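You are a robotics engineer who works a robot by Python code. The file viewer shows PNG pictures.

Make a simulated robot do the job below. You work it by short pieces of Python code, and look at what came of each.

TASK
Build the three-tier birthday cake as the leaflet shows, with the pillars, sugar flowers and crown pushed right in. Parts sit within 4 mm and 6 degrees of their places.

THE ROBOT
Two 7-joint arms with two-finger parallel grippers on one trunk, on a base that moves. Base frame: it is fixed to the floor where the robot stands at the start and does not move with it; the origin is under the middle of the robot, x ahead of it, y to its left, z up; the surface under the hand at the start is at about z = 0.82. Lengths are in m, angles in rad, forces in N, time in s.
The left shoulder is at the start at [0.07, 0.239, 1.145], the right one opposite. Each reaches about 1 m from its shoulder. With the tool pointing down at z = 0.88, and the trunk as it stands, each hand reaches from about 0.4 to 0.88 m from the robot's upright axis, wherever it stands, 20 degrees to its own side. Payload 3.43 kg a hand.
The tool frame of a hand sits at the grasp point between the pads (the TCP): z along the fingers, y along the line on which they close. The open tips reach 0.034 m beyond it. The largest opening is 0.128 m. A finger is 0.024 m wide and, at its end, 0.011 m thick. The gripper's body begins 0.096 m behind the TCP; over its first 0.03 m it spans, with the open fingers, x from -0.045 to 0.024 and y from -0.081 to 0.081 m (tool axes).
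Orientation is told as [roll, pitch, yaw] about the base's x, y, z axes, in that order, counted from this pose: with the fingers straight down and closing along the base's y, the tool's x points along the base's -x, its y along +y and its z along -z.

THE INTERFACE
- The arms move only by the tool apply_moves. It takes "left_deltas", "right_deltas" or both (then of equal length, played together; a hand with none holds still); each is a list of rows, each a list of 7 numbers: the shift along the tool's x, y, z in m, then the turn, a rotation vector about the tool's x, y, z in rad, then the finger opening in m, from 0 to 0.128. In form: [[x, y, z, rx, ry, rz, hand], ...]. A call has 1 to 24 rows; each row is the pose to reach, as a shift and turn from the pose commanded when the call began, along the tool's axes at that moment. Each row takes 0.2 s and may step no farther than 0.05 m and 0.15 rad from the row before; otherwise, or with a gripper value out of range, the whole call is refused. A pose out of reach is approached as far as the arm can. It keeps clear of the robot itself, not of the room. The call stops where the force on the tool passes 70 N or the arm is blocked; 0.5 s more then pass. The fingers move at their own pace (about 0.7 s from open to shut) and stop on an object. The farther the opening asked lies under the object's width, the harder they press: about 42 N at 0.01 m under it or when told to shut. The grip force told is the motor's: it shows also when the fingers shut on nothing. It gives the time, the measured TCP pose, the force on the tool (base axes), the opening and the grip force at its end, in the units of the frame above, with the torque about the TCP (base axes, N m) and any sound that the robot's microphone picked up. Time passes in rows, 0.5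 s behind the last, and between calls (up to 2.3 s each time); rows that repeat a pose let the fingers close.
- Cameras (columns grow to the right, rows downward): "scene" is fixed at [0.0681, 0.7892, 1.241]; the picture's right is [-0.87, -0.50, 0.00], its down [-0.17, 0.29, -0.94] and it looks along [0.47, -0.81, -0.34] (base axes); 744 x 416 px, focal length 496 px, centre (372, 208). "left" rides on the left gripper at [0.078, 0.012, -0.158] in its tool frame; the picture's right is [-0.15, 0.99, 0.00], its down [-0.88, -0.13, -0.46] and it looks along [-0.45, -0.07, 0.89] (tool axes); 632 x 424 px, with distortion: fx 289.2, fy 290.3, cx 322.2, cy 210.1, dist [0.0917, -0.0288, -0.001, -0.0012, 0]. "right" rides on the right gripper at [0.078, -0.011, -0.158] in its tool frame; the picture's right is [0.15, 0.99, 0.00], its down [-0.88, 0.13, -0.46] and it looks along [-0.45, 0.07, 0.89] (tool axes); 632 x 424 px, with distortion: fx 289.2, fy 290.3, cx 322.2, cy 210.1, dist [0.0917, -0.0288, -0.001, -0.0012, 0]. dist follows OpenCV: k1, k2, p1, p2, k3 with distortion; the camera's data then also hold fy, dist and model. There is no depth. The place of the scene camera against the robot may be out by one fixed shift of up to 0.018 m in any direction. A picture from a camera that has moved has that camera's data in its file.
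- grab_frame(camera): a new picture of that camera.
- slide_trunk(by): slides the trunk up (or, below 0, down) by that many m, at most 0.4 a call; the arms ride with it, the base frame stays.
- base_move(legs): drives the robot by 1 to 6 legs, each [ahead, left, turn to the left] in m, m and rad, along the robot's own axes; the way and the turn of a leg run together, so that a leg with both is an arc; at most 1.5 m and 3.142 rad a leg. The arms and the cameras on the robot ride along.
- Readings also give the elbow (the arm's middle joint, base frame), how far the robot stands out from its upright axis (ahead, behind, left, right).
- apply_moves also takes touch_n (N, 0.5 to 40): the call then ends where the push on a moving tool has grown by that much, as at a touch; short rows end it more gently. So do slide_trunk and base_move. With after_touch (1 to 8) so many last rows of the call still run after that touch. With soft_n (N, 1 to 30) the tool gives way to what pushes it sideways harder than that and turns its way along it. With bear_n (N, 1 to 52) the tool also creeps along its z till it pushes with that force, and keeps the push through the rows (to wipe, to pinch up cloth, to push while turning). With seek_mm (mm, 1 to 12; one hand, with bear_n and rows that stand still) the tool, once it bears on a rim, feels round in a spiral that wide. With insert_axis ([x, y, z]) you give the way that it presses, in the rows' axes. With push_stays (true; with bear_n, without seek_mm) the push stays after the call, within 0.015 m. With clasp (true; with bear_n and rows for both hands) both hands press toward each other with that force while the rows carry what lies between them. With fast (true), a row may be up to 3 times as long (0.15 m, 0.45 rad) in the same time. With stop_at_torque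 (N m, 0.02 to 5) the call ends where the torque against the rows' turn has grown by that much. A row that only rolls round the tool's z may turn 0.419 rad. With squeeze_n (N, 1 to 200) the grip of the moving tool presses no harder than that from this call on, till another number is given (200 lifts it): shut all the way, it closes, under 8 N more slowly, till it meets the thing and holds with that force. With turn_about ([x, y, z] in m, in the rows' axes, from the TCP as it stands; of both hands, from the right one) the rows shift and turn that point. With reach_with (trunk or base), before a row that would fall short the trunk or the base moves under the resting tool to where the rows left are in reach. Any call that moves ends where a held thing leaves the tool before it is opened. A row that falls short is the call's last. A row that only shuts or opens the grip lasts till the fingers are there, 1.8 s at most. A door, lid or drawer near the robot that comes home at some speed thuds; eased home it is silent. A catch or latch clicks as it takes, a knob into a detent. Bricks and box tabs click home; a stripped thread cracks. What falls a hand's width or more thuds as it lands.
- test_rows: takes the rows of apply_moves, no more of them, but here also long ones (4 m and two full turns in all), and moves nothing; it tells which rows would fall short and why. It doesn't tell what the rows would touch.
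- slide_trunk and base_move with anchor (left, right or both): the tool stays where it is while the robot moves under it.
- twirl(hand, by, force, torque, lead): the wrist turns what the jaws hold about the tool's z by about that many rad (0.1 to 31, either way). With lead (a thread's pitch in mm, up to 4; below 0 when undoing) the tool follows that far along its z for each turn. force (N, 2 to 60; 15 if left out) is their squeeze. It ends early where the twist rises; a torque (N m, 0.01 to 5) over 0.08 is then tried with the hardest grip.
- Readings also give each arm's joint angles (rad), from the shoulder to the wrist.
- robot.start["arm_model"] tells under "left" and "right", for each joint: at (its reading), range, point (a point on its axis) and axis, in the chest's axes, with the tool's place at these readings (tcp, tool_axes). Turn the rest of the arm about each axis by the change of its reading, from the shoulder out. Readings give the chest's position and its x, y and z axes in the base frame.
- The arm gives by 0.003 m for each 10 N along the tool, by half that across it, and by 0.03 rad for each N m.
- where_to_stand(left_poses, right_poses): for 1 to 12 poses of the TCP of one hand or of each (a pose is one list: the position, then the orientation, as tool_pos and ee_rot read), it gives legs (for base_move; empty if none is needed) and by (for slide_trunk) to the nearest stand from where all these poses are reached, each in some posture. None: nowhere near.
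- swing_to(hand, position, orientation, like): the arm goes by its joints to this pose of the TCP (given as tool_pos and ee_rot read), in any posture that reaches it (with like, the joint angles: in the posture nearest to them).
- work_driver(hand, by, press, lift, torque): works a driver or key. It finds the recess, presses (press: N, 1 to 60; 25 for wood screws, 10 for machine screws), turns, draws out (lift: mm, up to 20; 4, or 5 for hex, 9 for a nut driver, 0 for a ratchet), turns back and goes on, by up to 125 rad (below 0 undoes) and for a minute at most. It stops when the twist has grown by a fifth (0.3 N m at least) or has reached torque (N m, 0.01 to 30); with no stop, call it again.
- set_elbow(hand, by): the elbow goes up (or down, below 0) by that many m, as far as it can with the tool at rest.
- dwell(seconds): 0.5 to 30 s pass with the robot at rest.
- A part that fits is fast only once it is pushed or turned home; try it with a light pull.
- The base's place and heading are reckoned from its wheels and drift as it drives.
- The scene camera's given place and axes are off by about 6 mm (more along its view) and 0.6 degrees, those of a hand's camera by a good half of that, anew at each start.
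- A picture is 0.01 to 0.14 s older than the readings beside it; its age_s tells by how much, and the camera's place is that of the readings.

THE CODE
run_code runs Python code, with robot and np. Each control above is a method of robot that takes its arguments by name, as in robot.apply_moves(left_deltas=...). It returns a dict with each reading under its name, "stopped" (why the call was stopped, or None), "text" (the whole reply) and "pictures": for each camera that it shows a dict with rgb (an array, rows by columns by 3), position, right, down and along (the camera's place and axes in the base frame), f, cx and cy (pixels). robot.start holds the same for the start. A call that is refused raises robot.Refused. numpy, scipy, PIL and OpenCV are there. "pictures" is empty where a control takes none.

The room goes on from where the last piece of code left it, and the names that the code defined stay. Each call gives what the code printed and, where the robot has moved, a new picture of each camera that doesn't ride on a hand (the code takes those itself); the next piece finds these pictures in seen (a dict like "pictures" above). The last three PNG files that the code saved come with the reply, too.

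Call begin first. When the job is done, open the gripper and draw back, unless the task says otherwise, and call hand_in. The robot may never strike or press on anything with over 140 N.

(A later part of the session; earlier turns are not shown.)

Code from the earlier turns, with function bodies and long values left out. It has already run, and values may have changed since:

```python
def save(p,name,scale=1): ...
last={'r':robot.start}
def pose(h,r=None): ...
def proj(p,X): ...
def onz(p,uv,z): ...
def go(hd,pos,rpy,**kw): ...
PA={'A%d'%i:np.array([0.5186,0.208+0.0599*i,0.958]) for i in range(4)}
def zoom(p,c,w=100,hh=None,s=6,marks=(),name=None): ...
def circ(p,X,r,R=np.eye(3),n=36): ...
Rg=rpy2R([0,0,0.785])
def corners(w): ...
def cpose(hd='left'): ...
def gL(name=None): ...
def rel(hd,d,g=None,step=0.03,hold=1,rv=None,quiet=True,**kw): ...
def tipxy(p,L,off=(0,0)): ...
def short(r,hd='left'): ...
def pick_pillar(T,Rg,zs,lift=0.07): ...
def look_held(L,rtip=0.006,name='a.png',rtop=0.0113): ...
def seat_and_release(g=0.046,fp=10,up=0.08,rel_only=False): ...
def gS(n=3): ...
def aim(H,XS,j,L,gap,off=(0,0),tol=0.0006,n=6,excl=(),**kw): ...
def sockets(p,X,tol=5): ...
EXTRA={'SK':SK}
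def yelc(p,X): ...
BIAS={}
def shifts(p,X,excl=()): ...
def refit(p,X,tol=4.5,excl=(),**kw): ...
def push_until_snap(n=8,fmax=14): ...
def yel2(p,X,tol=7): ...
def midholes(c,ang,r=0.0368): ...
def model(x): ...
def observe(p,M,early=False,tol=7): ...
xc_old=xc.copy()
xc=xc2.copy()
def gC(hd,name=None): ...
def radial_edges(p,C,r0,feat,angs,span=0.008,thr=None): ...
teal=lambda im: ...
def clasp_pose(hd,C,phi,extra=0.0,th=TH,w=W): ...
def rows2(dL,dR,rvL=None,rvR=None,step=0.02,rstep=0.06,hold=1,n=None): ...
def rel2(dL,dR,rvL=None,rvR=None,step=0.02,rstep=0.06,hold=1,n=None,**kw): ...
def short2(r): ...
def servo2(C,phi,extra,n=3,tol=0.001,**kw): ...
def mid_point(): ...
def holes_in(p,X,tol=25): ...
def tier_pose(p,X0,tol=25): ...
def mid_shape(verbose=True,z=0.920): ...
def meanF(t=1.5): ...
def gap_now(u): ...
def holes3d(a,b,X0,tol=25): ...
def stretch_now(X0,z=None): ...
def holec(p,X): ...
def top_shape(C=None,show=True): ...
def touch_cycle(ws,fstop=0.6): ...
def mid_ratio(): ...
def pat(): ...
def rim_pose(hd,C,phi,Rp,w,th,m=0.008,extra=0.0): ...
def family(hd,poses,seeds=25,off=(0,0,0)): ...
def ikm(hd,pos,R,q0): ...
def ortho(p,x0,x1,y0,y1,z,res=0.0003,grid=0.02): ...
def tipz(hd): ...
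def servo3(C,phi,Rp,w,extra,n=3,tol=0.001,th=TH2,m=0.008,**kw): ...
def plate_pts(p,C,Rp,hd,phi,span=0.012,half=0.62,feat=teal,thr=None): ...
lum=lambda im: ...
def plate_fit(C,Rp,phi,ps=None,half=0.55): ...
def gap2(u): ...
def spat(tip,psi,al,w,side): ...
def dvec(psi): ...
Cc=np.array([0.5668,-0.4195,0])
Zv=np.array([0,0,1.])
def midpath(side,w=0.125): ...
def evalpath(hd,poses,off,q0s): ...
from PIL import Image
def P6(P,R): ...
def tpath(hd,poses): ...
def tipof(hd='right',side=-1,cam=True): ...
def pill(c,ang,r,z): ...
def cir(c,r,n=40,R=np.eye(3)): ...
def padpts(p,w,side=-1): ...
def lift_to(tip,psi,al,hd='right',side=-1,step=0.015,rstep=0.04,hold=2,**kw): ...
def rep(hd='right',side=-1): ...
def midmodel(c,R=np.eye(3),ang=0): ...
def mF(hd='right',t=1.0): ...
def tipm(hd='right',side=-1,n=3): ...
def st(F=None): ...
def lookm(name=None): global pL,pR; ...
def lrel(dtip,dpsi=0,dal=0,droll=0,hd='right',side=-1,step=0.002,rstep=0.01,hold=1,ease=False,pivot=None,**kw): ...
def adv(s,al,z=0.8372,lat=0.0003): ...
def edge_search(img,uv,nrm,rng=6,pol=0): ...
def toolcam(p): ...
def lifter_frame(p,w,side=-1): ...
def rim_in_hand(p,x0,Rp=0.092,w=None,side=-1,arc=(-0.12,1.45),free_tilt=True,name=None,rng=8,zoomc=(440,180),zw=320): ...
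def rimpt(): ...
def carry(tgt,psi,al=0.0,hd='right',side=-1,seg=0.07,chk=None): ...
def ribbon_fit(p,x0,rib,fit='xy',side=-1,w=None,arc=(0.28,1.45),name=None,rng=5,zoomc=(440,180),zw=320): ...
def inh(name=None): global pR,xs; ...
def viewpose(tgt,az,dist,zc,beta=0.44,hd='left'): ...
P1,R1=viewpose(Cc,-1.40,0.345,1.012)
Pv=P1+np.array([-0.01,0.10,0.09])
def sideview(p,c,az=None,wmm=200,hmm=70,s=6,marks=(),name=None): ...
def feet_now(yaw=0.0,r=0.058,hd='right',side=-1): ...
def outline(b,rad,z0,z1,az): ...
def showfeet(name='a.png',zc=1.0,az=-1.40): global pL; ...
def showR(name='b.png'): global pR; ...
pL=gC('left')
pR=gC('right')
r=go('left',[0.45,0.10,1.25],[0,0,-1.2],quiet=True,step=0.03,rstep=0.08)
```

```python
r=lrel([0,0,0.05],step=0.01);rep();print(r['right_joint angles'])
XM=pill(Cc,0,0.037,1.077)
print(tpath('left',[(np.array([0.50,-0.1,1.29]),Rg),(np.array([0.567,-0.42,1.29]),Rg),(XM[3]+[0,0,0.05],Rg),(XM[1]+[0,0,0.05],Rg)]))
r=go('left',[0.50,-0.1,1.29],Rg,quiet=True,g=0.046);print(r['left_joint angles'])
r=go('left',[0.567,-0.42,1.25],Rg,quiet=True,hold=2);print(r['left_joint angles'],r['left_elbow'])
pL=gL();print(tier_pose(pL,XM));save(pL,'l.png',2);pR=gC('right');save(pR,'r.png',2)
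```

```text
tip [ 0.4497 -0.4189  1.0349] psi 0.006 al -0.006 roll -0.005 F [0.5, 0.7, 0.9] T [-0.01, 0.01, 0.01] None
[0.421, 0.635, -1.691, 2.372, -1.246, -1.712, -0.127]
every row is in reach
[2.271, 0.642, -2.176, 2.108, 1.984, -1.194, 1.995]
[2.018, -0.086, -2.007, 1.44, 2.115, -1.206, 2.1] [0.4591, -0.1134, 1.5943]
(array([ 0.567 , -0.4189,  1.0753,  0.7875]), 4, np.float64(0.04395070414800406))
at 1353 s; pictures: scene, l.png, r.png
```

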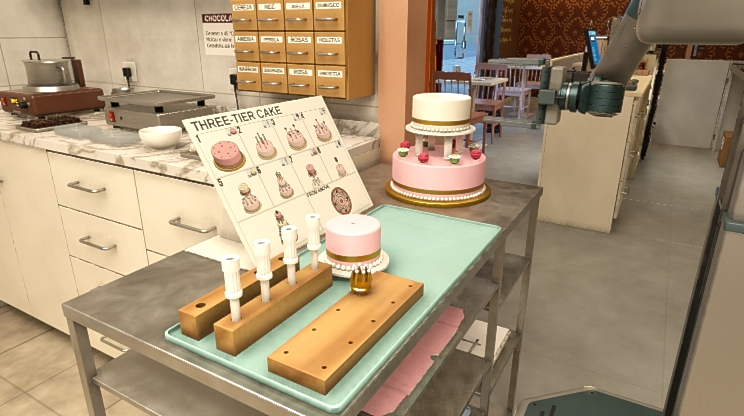

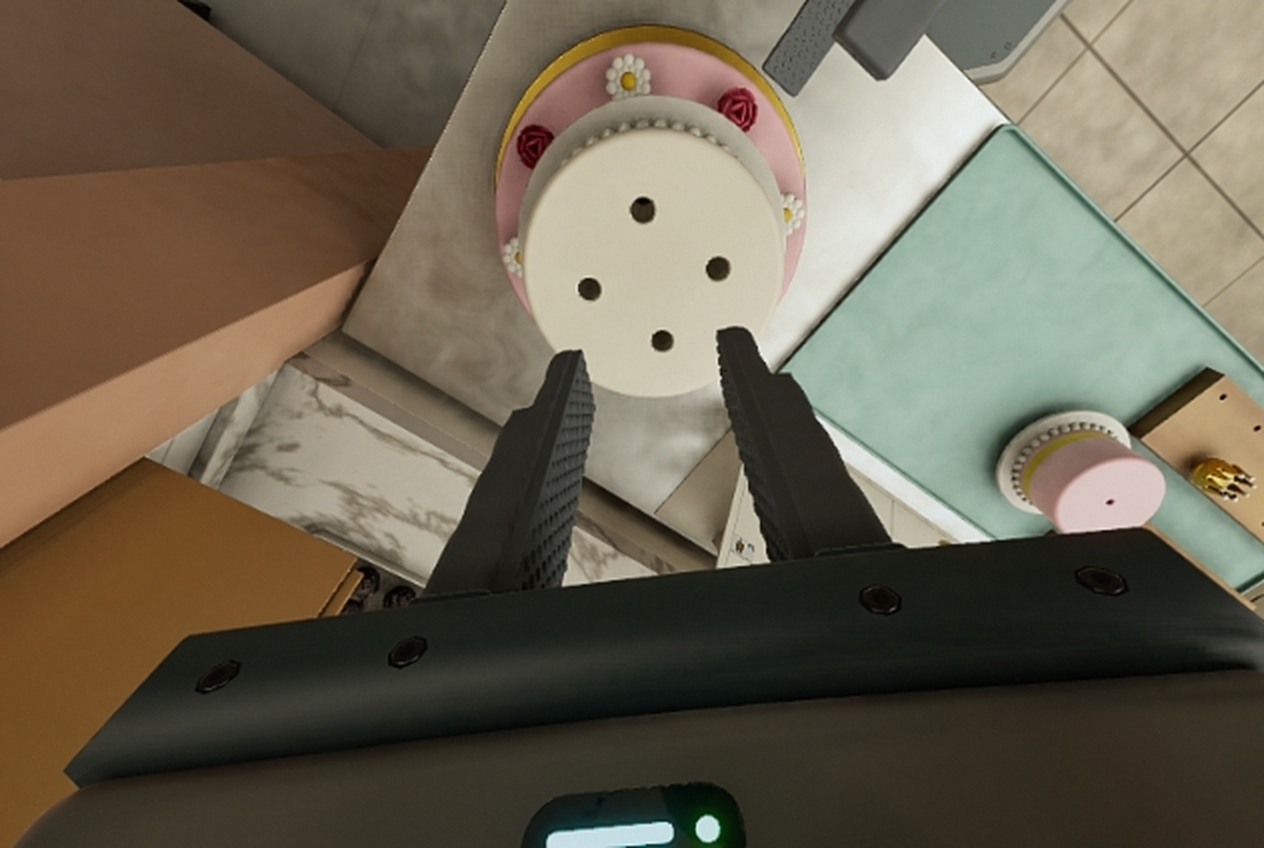

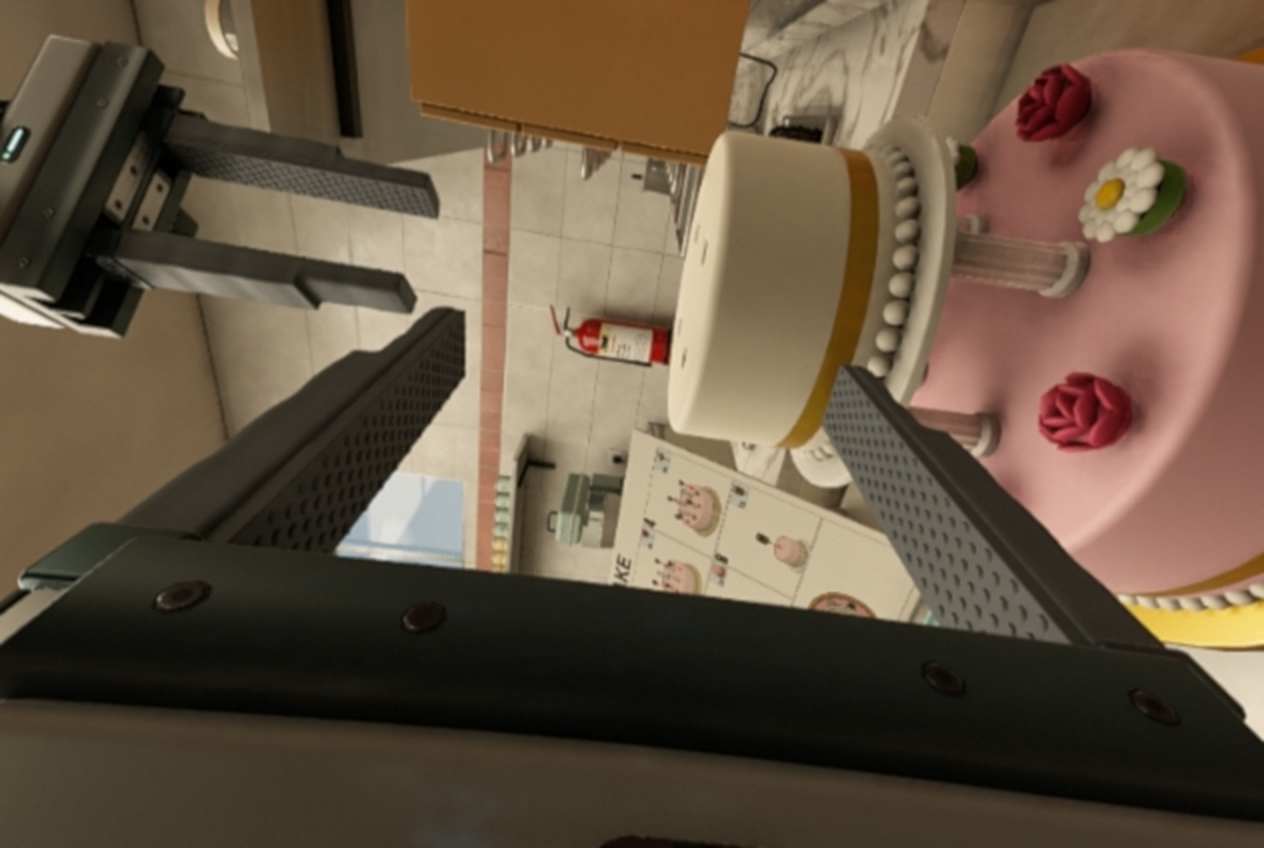

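```python
XM=pill([0.567,-0.4189],0.002,0.037,1.0765)
EXTRA['SK']=None;EXTRA['roses']=();BIAS.clear()
r=go('left',[0.53,-0.1,1.25],Rg,quiet=True)
r=go('left',[PA['A0'][0],PA['A0'][1],1.15],Rg,quiet=True);print(r['left_joint angles'])
pick_pillar(PA['A0'],Rg,1.06,lift=0.07)
look_held(0.129,name='a.png');print(last['r']['left_joint angles'])
pS=gS();c=proj(pS,pose('left')[0]-Zv*0.06)[0];zoom(pS,c,90,130,7,name='b.png')
```

```text
[1.957, 1.262, -2.142, 1.859, 1.62, -1.344, 1.342]
 seen offset [ 1.3426 -0.1361  0.    ] 230.0
 hover (array([-1.1681,  1.2261,  0.4457]), array([-0.0003, -0.0014, -0.0024]))
 low (array([-0.2426,  0.0149, -0.5256]), array([0., 0., 0.]))
  z 0.9575 F [0.5, -0.1, 1.1] T [0.02, -0.05, -0.02] w 0.0217 None []
  z 1.0292 F [0.4, 0.4, 0.2] T [-0.03, 0.02, -0.02] w 0.0217 None []
[1.632, 1.208, -2.084, 1.772, 1.499, -1.121, 1.356]
at 1372 s; pictures: scene, a.png, b.png
```

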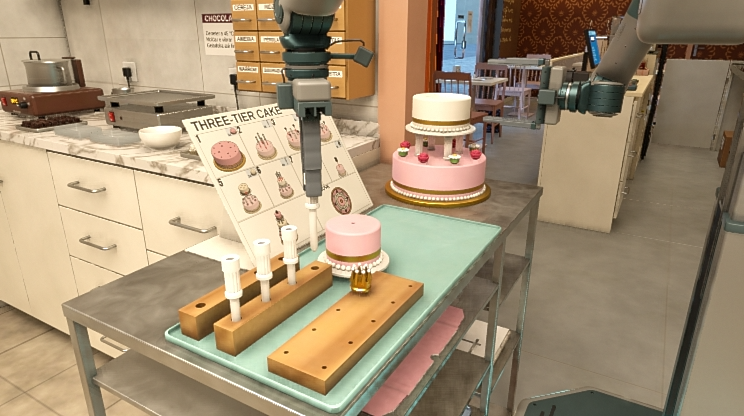

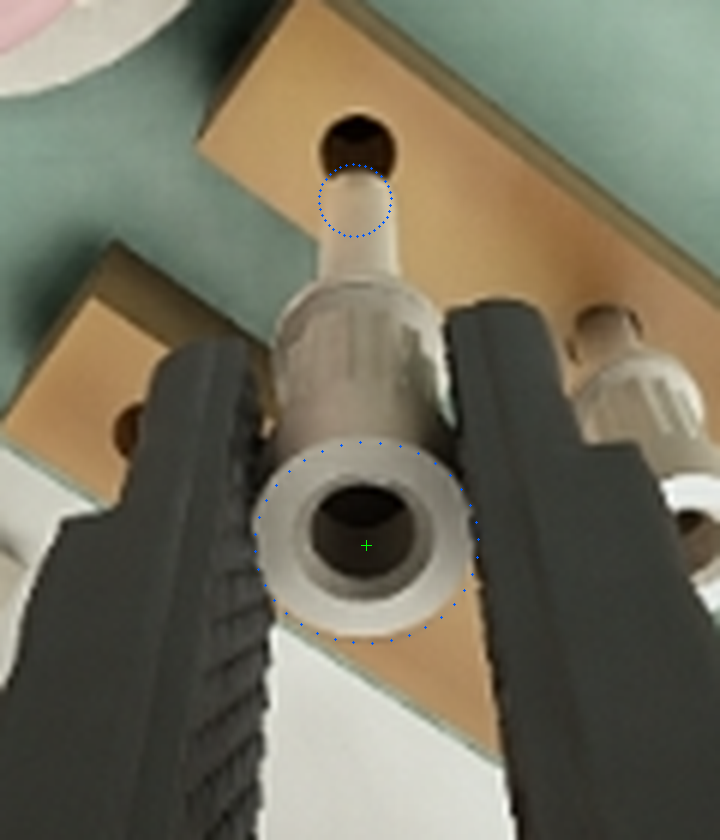

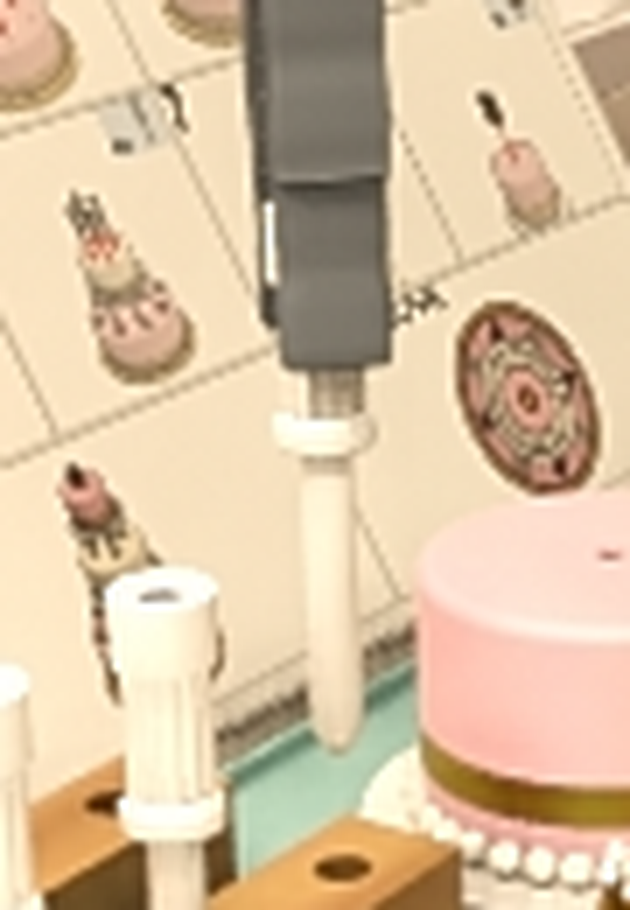

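```python
LS=0.129
def over(j,XS=None,L=LS,zs=1.29,gap=0.015):
    H=XM[j]
    p0=pose('left')[0]
    go('left',[p0[0],p0[1],1.20],Rg,quiet=True)
    go('left',[0.54,-0.1,zs],Rg,quiet=True)
    go('left',[H[0],H[1],zs],Rg,quiet=True)
    go('left',H+[0,0,L+gap],Rg,quiet=True,hold=2,step=0.02)
def twoviews(j,L=LS,off=(0,0),d=np.zeros(3)):
    global pL,pR
    pL=gL();pR=gC('right');H=XM[j];tip=tipxy(pL,L,off);ax=pL['tR'][:,2]
    c=proj(pL,H)[0]
    a=zoom(pL,c+[0,15],90,90,7,[circ(pL,tip,0.003),circ(pL,tip-ax*0.012,0.0058),circ(pL,H+d,0.007)])
    v=H-pR['position'];az=np.arctan2(v[1],v[0])
    b,_=sideview(pR,H+Zv*0.03,None,63,90,7,marks=[cir(H,0.007,24),outline(tip,0.0058,0,0.07,az)])
    Image.fromarray(np.hstack([a,b])).save('a.png')
over(0)
p,d=aim(XM[0],XM,0,LS,0.008,(0.0003,0),excl=(0,))
twoviews(0,d=d);print(last['r']['left_joint angles'])
```

```text
aim err [0.3944 3.9024 5.0084] shift [-0.2848 -0.2902  0.    ] 3
  aim err [-0.3308  0.5391  1.0264] shift [-0.4252 -1.1047  0.    ] 3
  aim err [-0.3999  0.2066 -0.4874] shift [-0.0656 -1.1432  0.    ] 3
[1.815, 0.009, -1.84, 1.436, 1.85, -1.349, 2.15]
at 1383 s; pictures: scene, a.png
```

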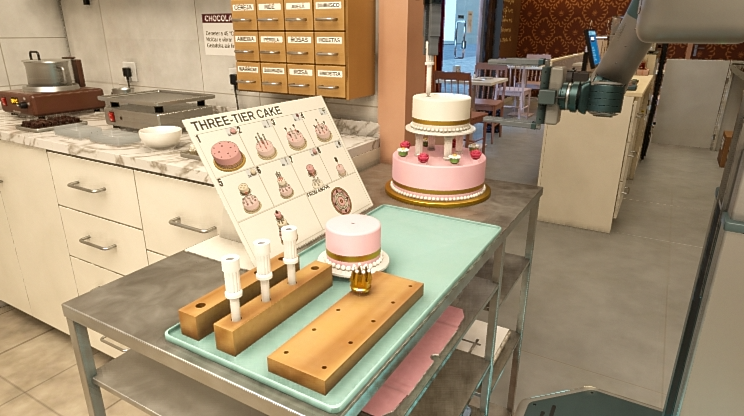

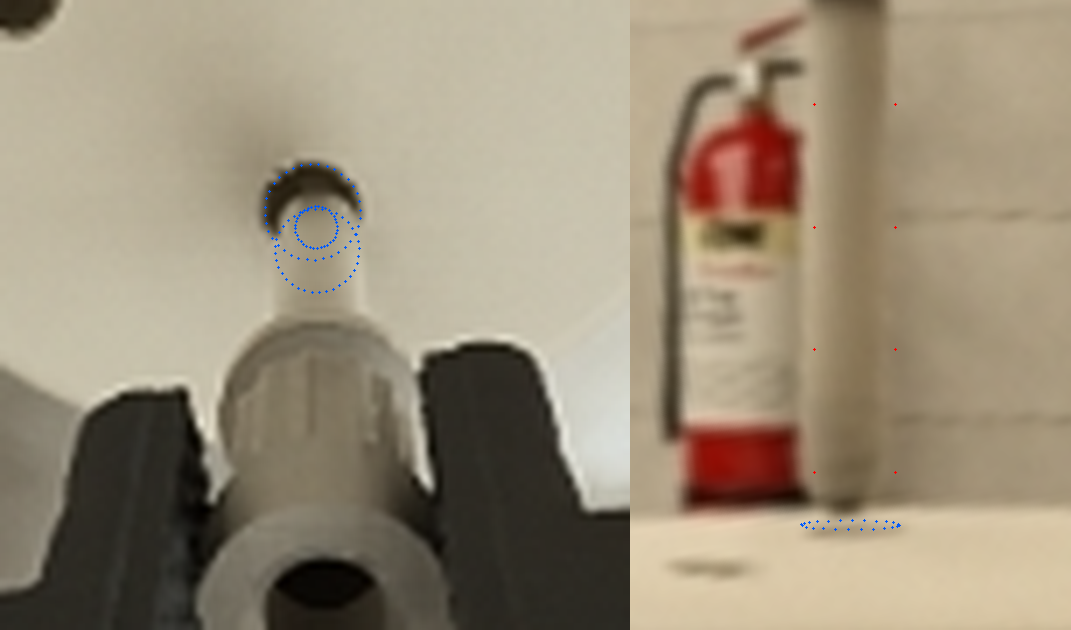

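```python
LS=0.134
def insert_short(j):
    H=XM[j]
    r=rel('left',[0,0,-0.022],step=0.003,touch_n=4);short(r)
    z=cpose()[0][2]
    if r['stopped']: print('blocked at tip z',z-LS-H[2]);return False
    zend=H[2]+0.055
    r=rel('left',[0,0,zend+0.010-z],step=0.006,touch_n=6);short(r);print(mF('left'),cpose()[0])
    return not r['stopped']
if insert_short(0):
    sn=push_until_snap(n=10,fmax=11);print(sn)
pR=gC('right');sideview(pR,XM[0]*[0,0,1]+Cc+Zv*0.0,None,200,200,5,name='a.png')
```

```text
z 1.1917 F [0.6, 0.0, -0.3] T [-0.07, 0.01, 0.0] w 0.0217 None []
  z 1.1405 F [-0.3, -0.3, 0.5] T [0.0, 0.01, 0.01] w 0.0217 None []
[ 0.01 -0.38 -0.46] [ 0.5921 -0.3926  1.1421]
  z 1.1397 [-0.2, -0.3, 1.0] None
  z 1.1396 [-0.3, -0.1, 0.2] None
  z 1.1361 [2.1, 1.2, 0.0] None
  z 1.1343 [-0.1, 0.0, -0.5] None
  z 1.1332 [0.4, 1.1, 2.3] snap
True
at 1394 s; pictures: scene, a.png
```

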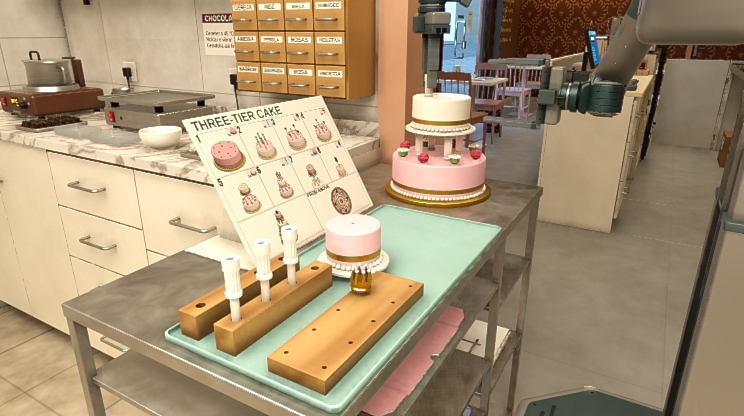

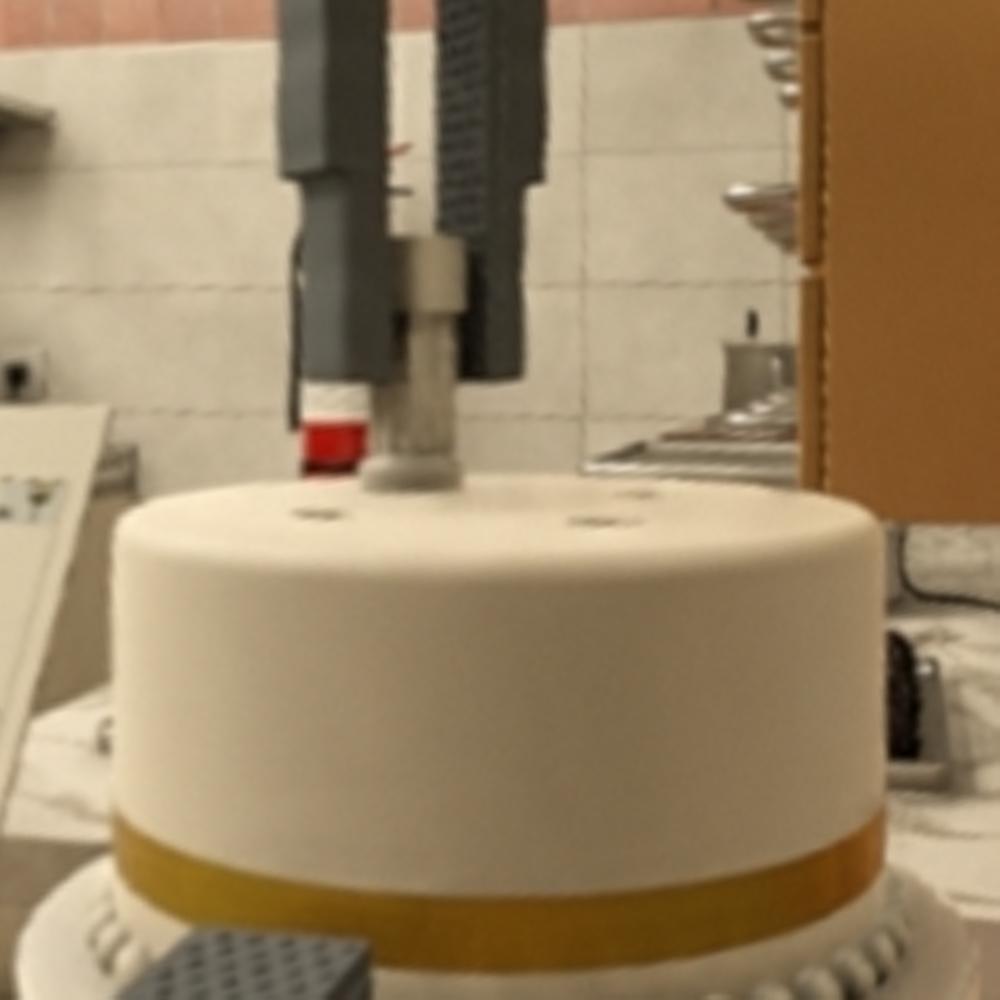

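```python
seat_and_release(g=0.046,fp=5,up=0.08)
pR=gC('right');sideview(pR,XM[0]*[0,0,1]+Cc+Zv*0.0,None,200,200,5,name='b.png')
pL=gL();print(tier_pose(pL,XM))
def fetch(key):
    p0=pose('left')[0]
    go('left',[p0[0],p0[1],1.23],Rg,quiet=True)
    go('left',[0.53,-0.1,1.23],Rg,quiet=True)
    go('left',[PA[key][0],PA[key][1],1.12],Rg,quiet=True)
    pick_pillar(PA[key],Rg,1.06,lift=0.07)
    look_held(0.126,name='c.png')
fetch('A1')
over(3)
p,d=aim(XM[3],XM,3,LS,0.005,(0.0003,0),excl=(3,0))
twoviews(3,L=LS,d=d);print(last['r']['left_joint angles'])
```

```text
press z 1.1332 [1.7, -0.1, 6.5] None
  z 1.1341 F [1.3, -0.3, 6.5] T [0.01, 0.01, -0.04] w 0.0217 None []
  z 1.1341 F [0.0, 0.4, -0.1] T [-0.05, -0.02, -0.01] w 0.0458 None []
  z 1.2118 F [0.0, 0.8, -0.3] T [0.01, 0.0, 0.02] w 0.0458 None []
(array([ 0.5663, -0.4191,  1.0623,  0.7583]), 4, np.float64(1.9445848480016743))
 seen offset [0.0105 0.459  0.    ] 238.29166666666666
 hover (array([-1.1242, -1.2361, -0.3763]), array([ 0.0043,  0.    , -0.0051]))
 low (array([-0.4414, -0.5478,  1.0919]), array([0., 0., 0.]))
  z 0.9584 F [0.5, 0.4, 1.3] T [-0.06, 0.01, 0.02] w 0.0218 None []
  z 1.0287 F [-0.3, 0.1, 0.0] T [0.02, 0.0, 0.0] w 0.0218 None []
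  aim err [0.3044 3.4607 4.0416] shift [-0.079   1.4604  0.    ] 2
  aim err [-0.3454 -0.5991  1.5201] shift [-0.696  -0.6873  0.    ] 2
  aim err [-0.0725 -0.0676 -0.772 ] shift [-0.845   0.9895  0.    ] 2
[1.796, -0.115, -1.813, 1.281, 1.866, -1.388, 2.119]
at 1430 s; pictures: scene, b.png, c.png, a.png
```

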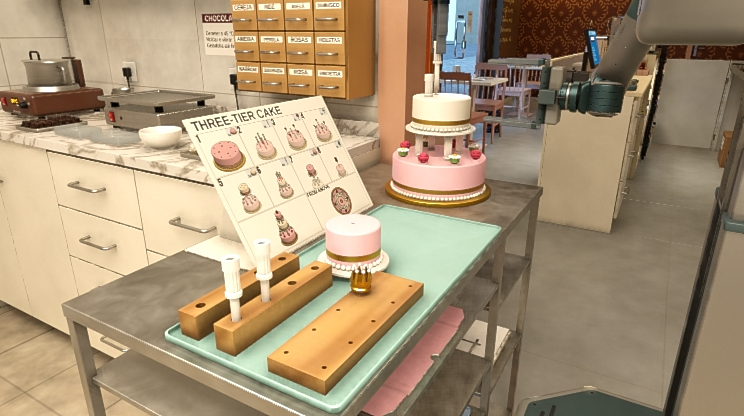

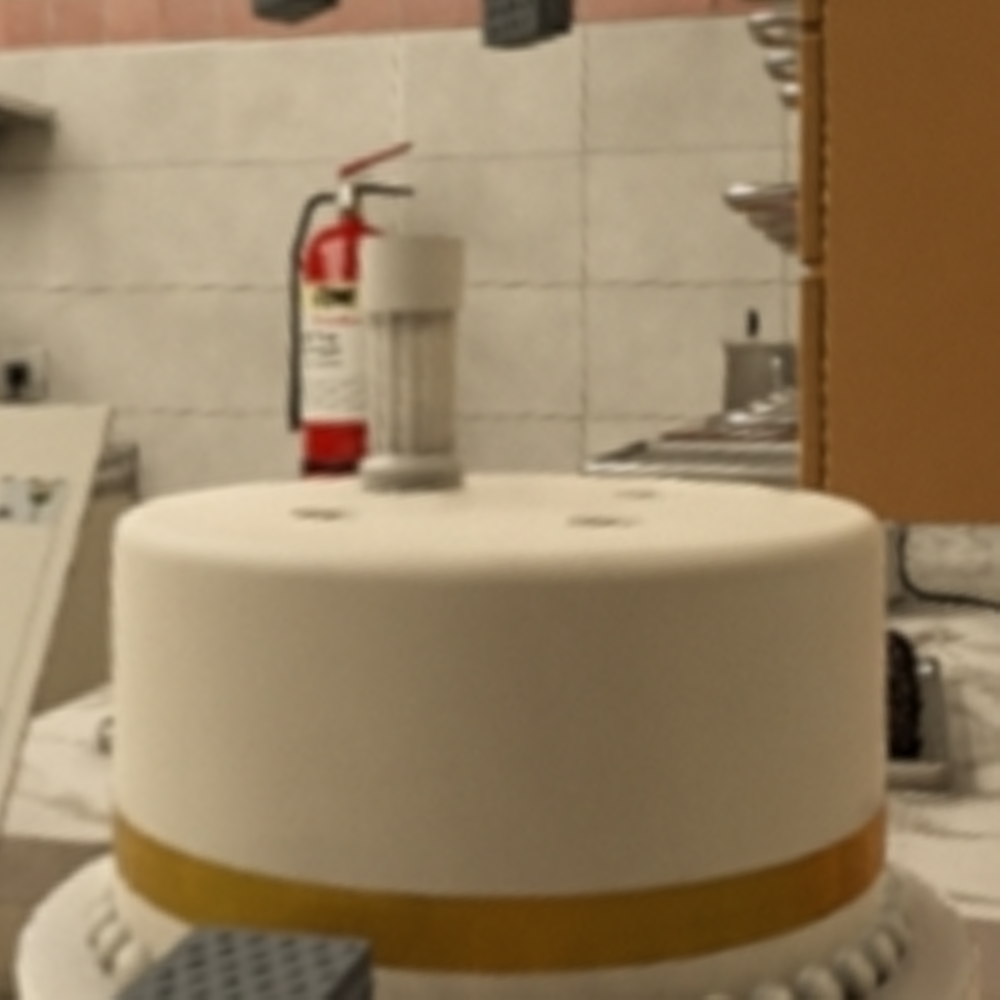

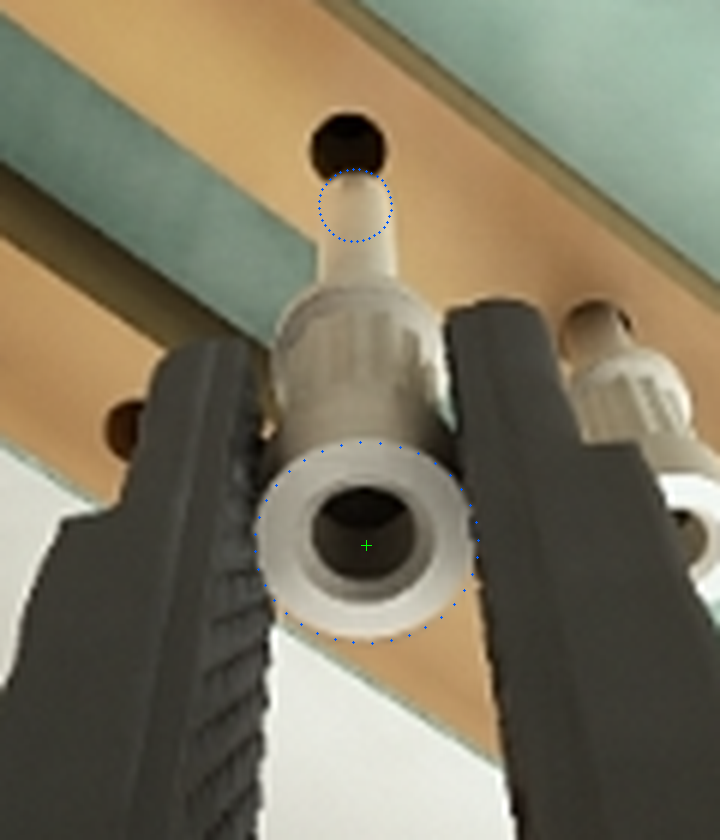

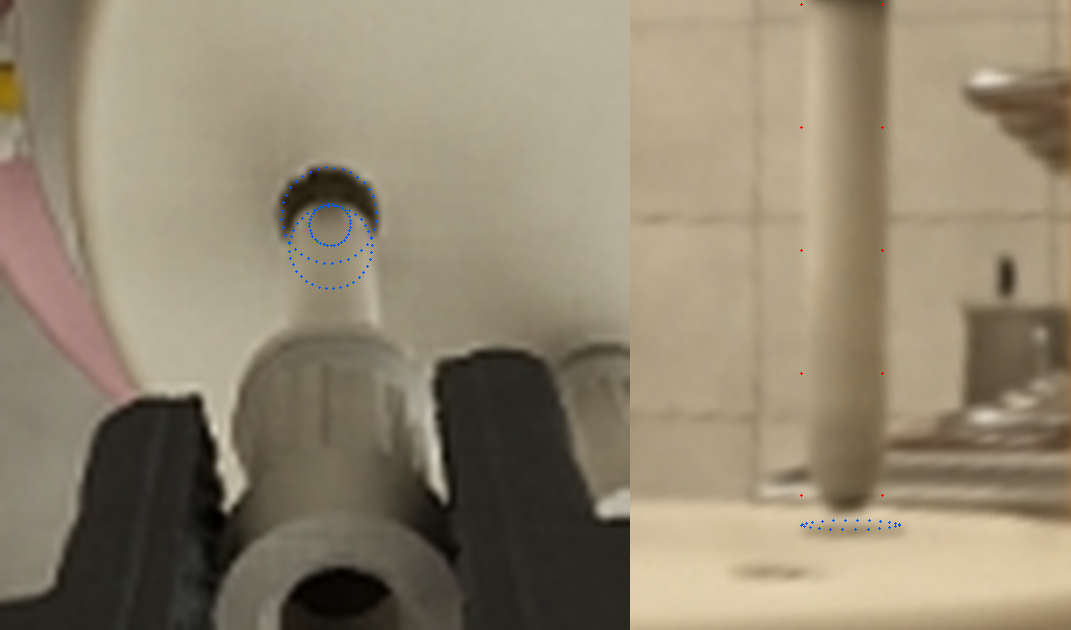

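```python
def finish_short(j):
    if not insert_short(j): return False
    sn=push_until_snap(n=10,fmax=11);print('snap',sn)
    if sn: seat_and_release(g=0.046,fp=5,up=0.08)
    return sn
if finish_short(3):
    pR=gC('right');sideview(pR,XM[0]*[0,0,1]+Cc+Zv*0.0,None,200,200,5,name='b.png')
    SKM=XM+[0,0,0.055]
    pL=gL();so=sockets(pL,SKM,6);print([(j,np.round((onz(pL,u,SKM[j,2])[0]-SKM[j])*1000,1)) for j,u,a in so],shifts(pL,XM,(0,3)))
    fetch('A2')
    over(1)
    p,d=aim(XM[1],XM,1,LS,0.005,(0.0003,0),excl=(3,0,1))
    twoviews(1,L=LS,d=d)
```

```text
z 1.1937 F [-2.5, 0.2, 0.5] T [0.0, 0.15, -0.04] w 0.0218 None []
  z 1.1391 F [-2.6, 0.0, 0.8] T [0.0, 0.12, -0.05] w 0.0218 None []
[-1.88 -0.25  0.25] [ 0.5928 -0.4457  1.1409]
  z 1.1395 [-0.8, -0.3, 0.8] None
  z 1.1370 [0.0, -0.2, -0.8] None
  z 1.1374 [-0.9, -1.0, 0.5] None
  z 1.1361 [-2.6, -2.1, 0.7] snap
snap True
  press z 1.1345 [-4.3, -0.9, 4.6] None
  press z 1.1345 [-3.4, 1.4, 8.5] None
  z 1.1349 F [-3.4, 1.6, 6.2] T [-0.02, 0.01, 0.04] w 0.0218 None []
  z 1.1342 F [1.0, 0.3, 0.2] T [0.02, -0.01, -0.02] w 0.046 None []
  z 1.2116 F [1.1, 0.1, 0.0] T [-0.01, -0.01, 0.02] w 0.046 None []
[(3, array([-0.5, -0. ,  0. ]))] {'h1': array([-0.0001, -0.0003,  0.    ]), 'h2': array([ 0.0001, -0.0001,  0.    ])}
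 seen offset [-0.4312 -0.3234  0.    ] 224.93055555555554
 hover (array([-0.414 , -0.8176,  0.1334]), array([0.0047, 0.0052, 0.0046]))
 low (array([ 0.6701, -0.34  ,  1.0271]), array([0., 0., 0.]))
  z 0.9592 F [0.8, 0.1, 1.5] T [0.02, -0.08, -0.01] w 0.0217 None []
  z 1.0271 F [0.1, 0.0, -0.3] T [-0.02, 0.05, -0.01] w 0.0217 None []
  aim err [-1.0802  0.9824  5.8737] shift [-1.539  -0.7655  0.    ] 1
  aim err [ 0.3717 -0.1766  0.7985] shift [0.3215 0.0412 0.    ] 1
at 1476 s; pictures: scene, b.png, c.png, a.png
```

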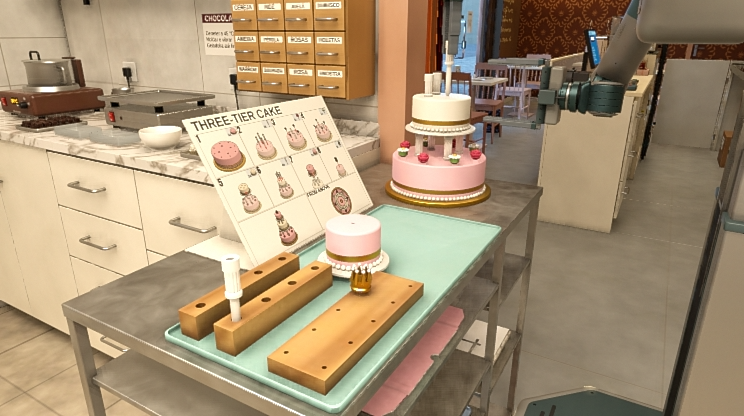

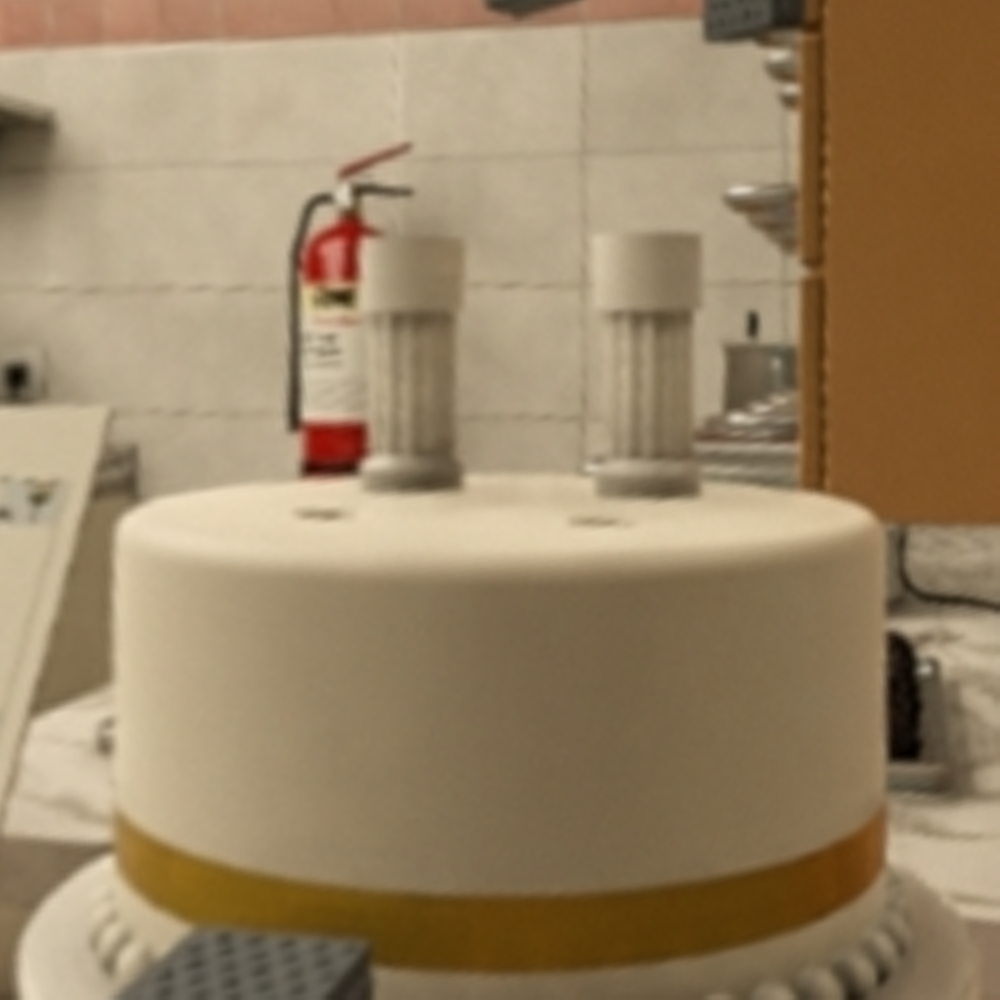

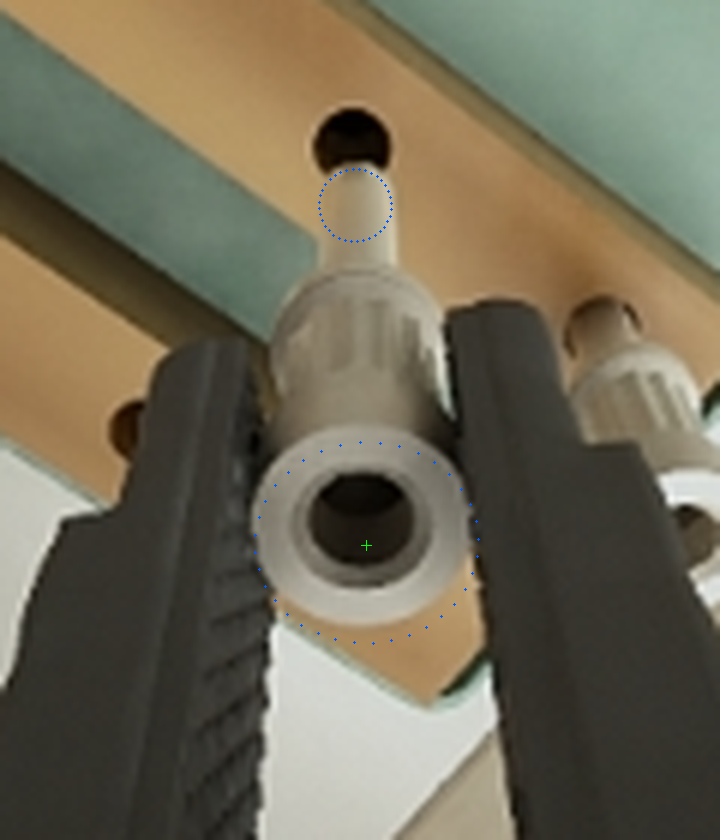

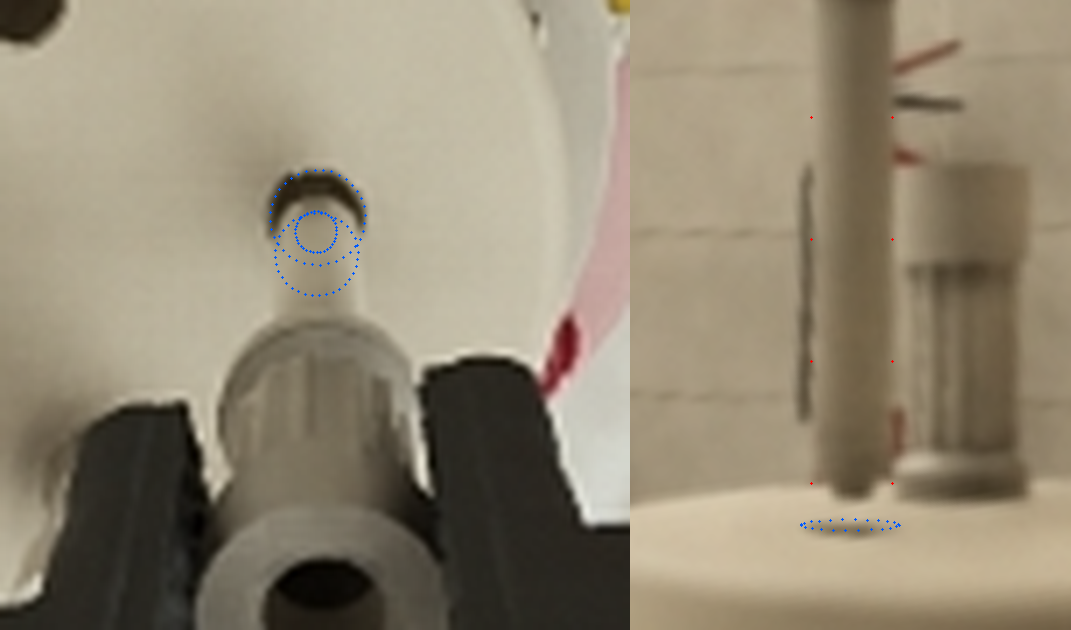

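```python
def relieve(n=4,tol=1.0):
    for i in range(n):
        F=mF('left',0.8);f=np.linalg.norm(F[:2]);print('   side load',F)
        if f<tol: break
        rel('left',np.r_[F[:2]/f*min(0.001,0.0003+0.00015*f),0],hold=1)
def finish_short(j):
    if not insert_short(j): return False
    relieve()
    sn=push_until_snap(n=10,fmax=11);print('snap',sn)
    if sn: seat_and_release(g=0.046,fp=4,up=0.08)
    return sn
rel('left',[0.0008,0.0008,0],hold=2)
if finish_short(1):
    pR=gC('right');sideview(pR,XM[0]*[0,0,1]+Cc+Zv*0.0,None,200,200,5,name='b.png')
    fetch('A3')
    over(2)
    EXTRA['SK']=SKM[[0,1,3]]
    pL=gL();print(shifts(pL,XM,(0,1,3)))
    p,d=aim(XM[2],XM,2,LS,0.005,(0.0006,0),excl=(3,0,1,2))
    twoviews(2,L=LS,d=d)
```

```text
z 1.1948 F [-0.1, -1.4, 0.7] T [-0.11, 0.0, 0.01] w 0.0217 None []
  z 1.1430 F [0.3, -1.0, -0.4] T [-0.07, 0.04, -0.01] w 0.0217 None []
[-0.17 -0.99  0.1 ] [ 0.541  -0.3924  1.1401]
   side load [-0.27 -1.12 -0.03]
   side load [-0.02 -0.93 -0.24]
  z 1.1381 [0.3, -0.1, 0.3] None
  z 1.1387 [1.5, -0.5, 0.0] None
  z 1.1377 [0.4, -1.2, -0.6] None
  z 1.1354 [1.3, 0.1, -1.9] snap
snap True
  press z 1.1354 [1.0, -1.4, 2.7] None
  press z 1.1354 [1.0, 0.6, 7.9] None
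  z 1.1352 F [0.6, -0.2, 6.8] T [0.03, -0.09, 0.06] w 0.0217 None []
  z 1.1353 F [-0.5, -0.1, -0.2] T [-0.03, -0.01, 0.02] w 0.0458 None []
  z 1.2139 F [-0.4, -0.2, 1.0] T [0.0, -0.01, -0.01] w 0.0458 None []
 seen offset [-0.1976 -0.371   0.    ] 259.81944444444446
 hover (array([ 0.4314, -0.5545,  0.3233]), array([-0.0011, -0.0008, -0.0033]))
 low (array([0.2419, 0.559 , 1.2019]), array([0., 0., 0.]))
  z 0.9603 F [-0.3, 0.9, 0.1] T [0.05, 0.0, 0.01] w 0.0219 None []
  z 1.0299 F [0.2, -0.8, -0.2] T [0.01, 0.0, -0.01] w 0.0218 None []
{'h2': array([ 0.0013, -0.0009,  0.    ]), 's0': array([ 0.0011, -0.0007,  0.    ])}
  aim err [2.4825 3.1246 7.5433] shift [ 1.0706 -0.6853  0.    ] 1
  aim err [ 0.9624  0.7102 -0.1758] shift [-1.6484 -1.1686  0.    ] 1
  aim err [-0.4915 -0.7391 -0.0986] shift [-2.9922 -0.6252  0.    ] 1
  aim err [-0.4951 -0.5827 -0.1104] shift [-1.6766 -1.0387  0.    ] 1
  aim err [ 0.0541  0.7003 -0.7193] shift [-1.2887 -1.9614  0.    ] 1
  aim err [-0.2884 -0.8     0.0705] shift [-0.2679 -0.0671  0.    ] 1
  aim err [-0.0309 -0.5877  0.0685] shift [-0.2774  0.0433  0.    ] 1
at 1530 s; pictures: scene, b.png, c.png, a.png
```

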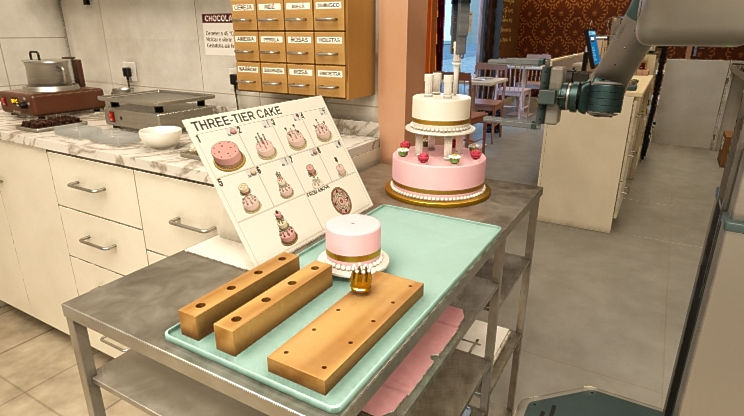

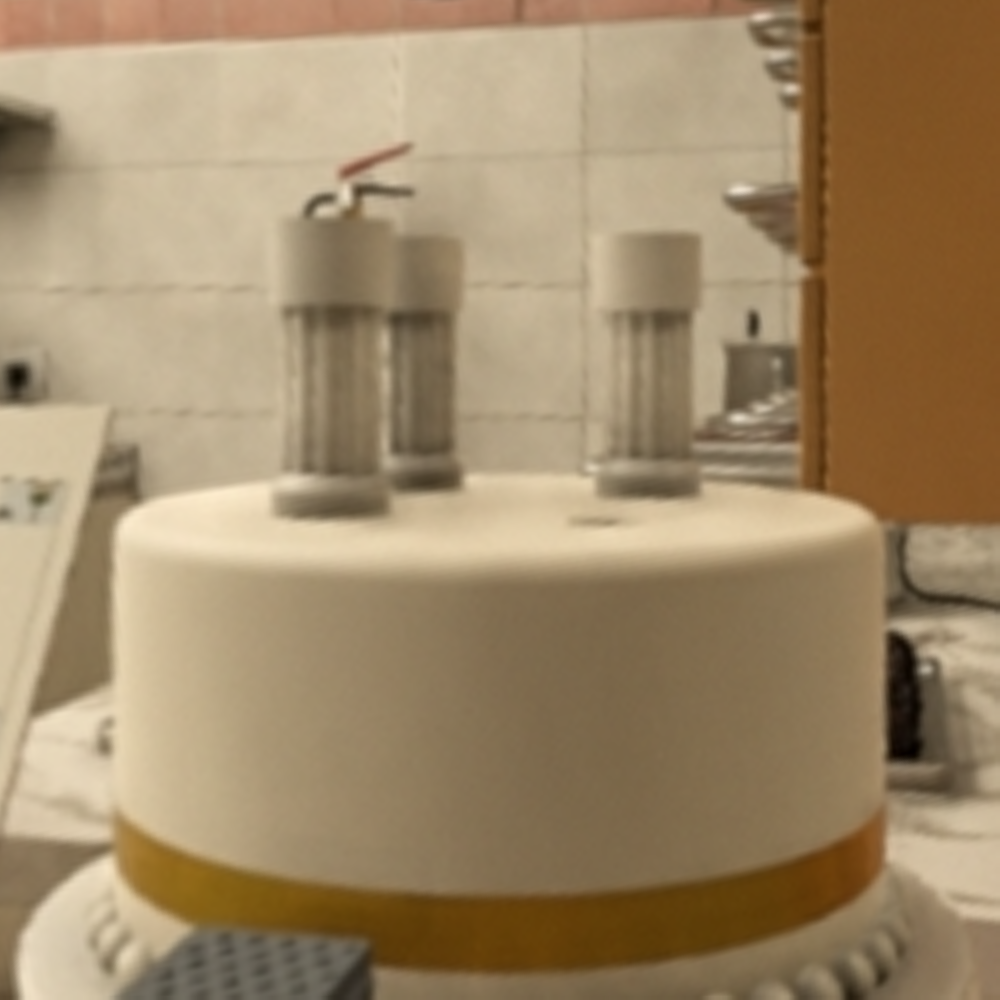

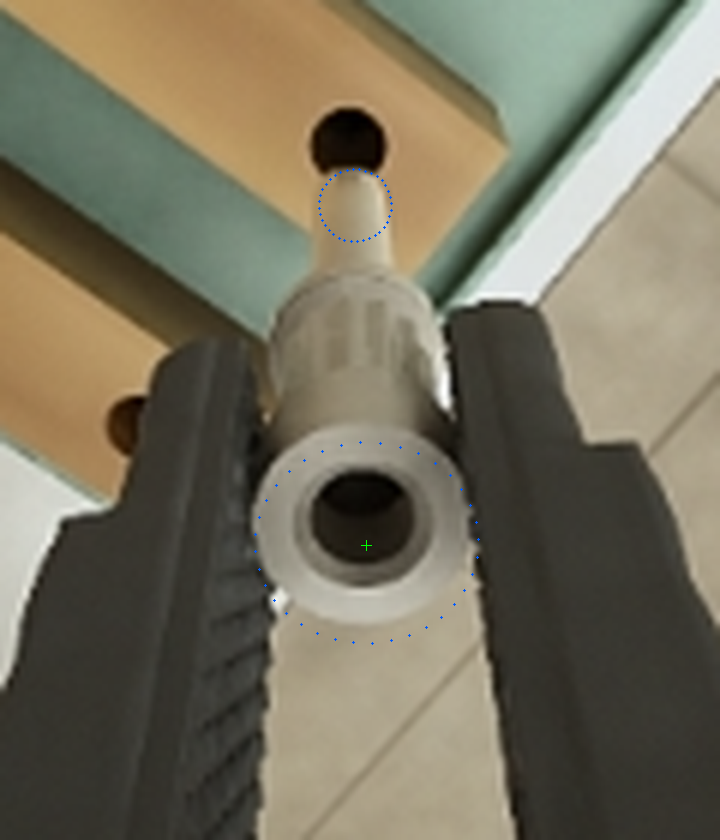

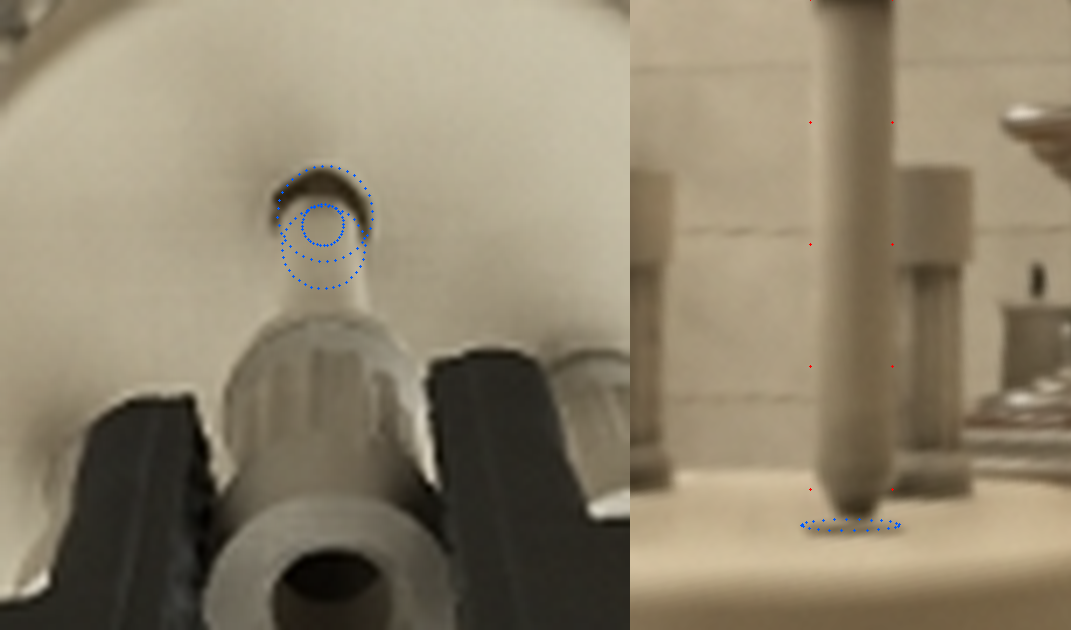

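```python
if finish_short(2):
    pR=gC('right');sideview(pR,XM[0]*[0,0,1]+Cc+Zv*0.0,None,200,200,5,name='b.png')
    go('left',[0.60,-0.385,1.25],Rg,quiet=True,g=0.116,hold=2)
    pL=gL();so=sockets(pL,SKM,6);print([(j,np.round((onz(pL,u,SKM[j,2])[0]-SKM[j])*1000,1)) for j,u,a in so])
    zoom(pL,proj(pL,Cc+Zv*1.1)[0],200,200,5,name='a.png')
```

```text
z 1.1935 F [0.2, 0.2, 0.2] T [-0.03, -0.02, -0.03] w 0.0218 None []
  z 1.1425 F [-0.4, -2.5, 0.5] T [-0.15, -0.04, 0.03] w 0.0218 None []
[-0.01 -1.75  0.34] [ 0.5405 -0.4443  1.1407]
   side load [-0.49 -1.51  0.34]
   side load [ 0.41 -0.65 -0.2 ]
  z 1.1401 [3.3, -0.7, 0.2] None
  z 1.1388 [1.3, -1.1, 0.5] None
  z 1.1378 [1.2, -0.5, 1.3] None
  z 1.1354 [3.5, -0.6, 1.5] snap
snap True
  press z 1.1354 [3.4, -1.9, 4.5] None
  z 1.1364 F [3.5, -1.9, 5.0] T [-0.05, -0.08, -0.01] w 0.0218 None []
  z 1.1359 F [0.1, -0.4, -0.1] T [0.0, -0.03, -0.01] w 0.0459 None []
  z 1.2132 F [-0.3, -0.7, 0.4] T [0.02, 0.02, -0.01] w 0.0459 None []
[(0, array([-0.8, -1. ,  0. ])), (1, array([-0.4, -0.7,  0. ])), (2, array([-0.5, -0.6,  0. ])), (3, array([-0.8, -0.5,  0. ]))]
at 1548 s; pictures: scene, b.png, a.png
```

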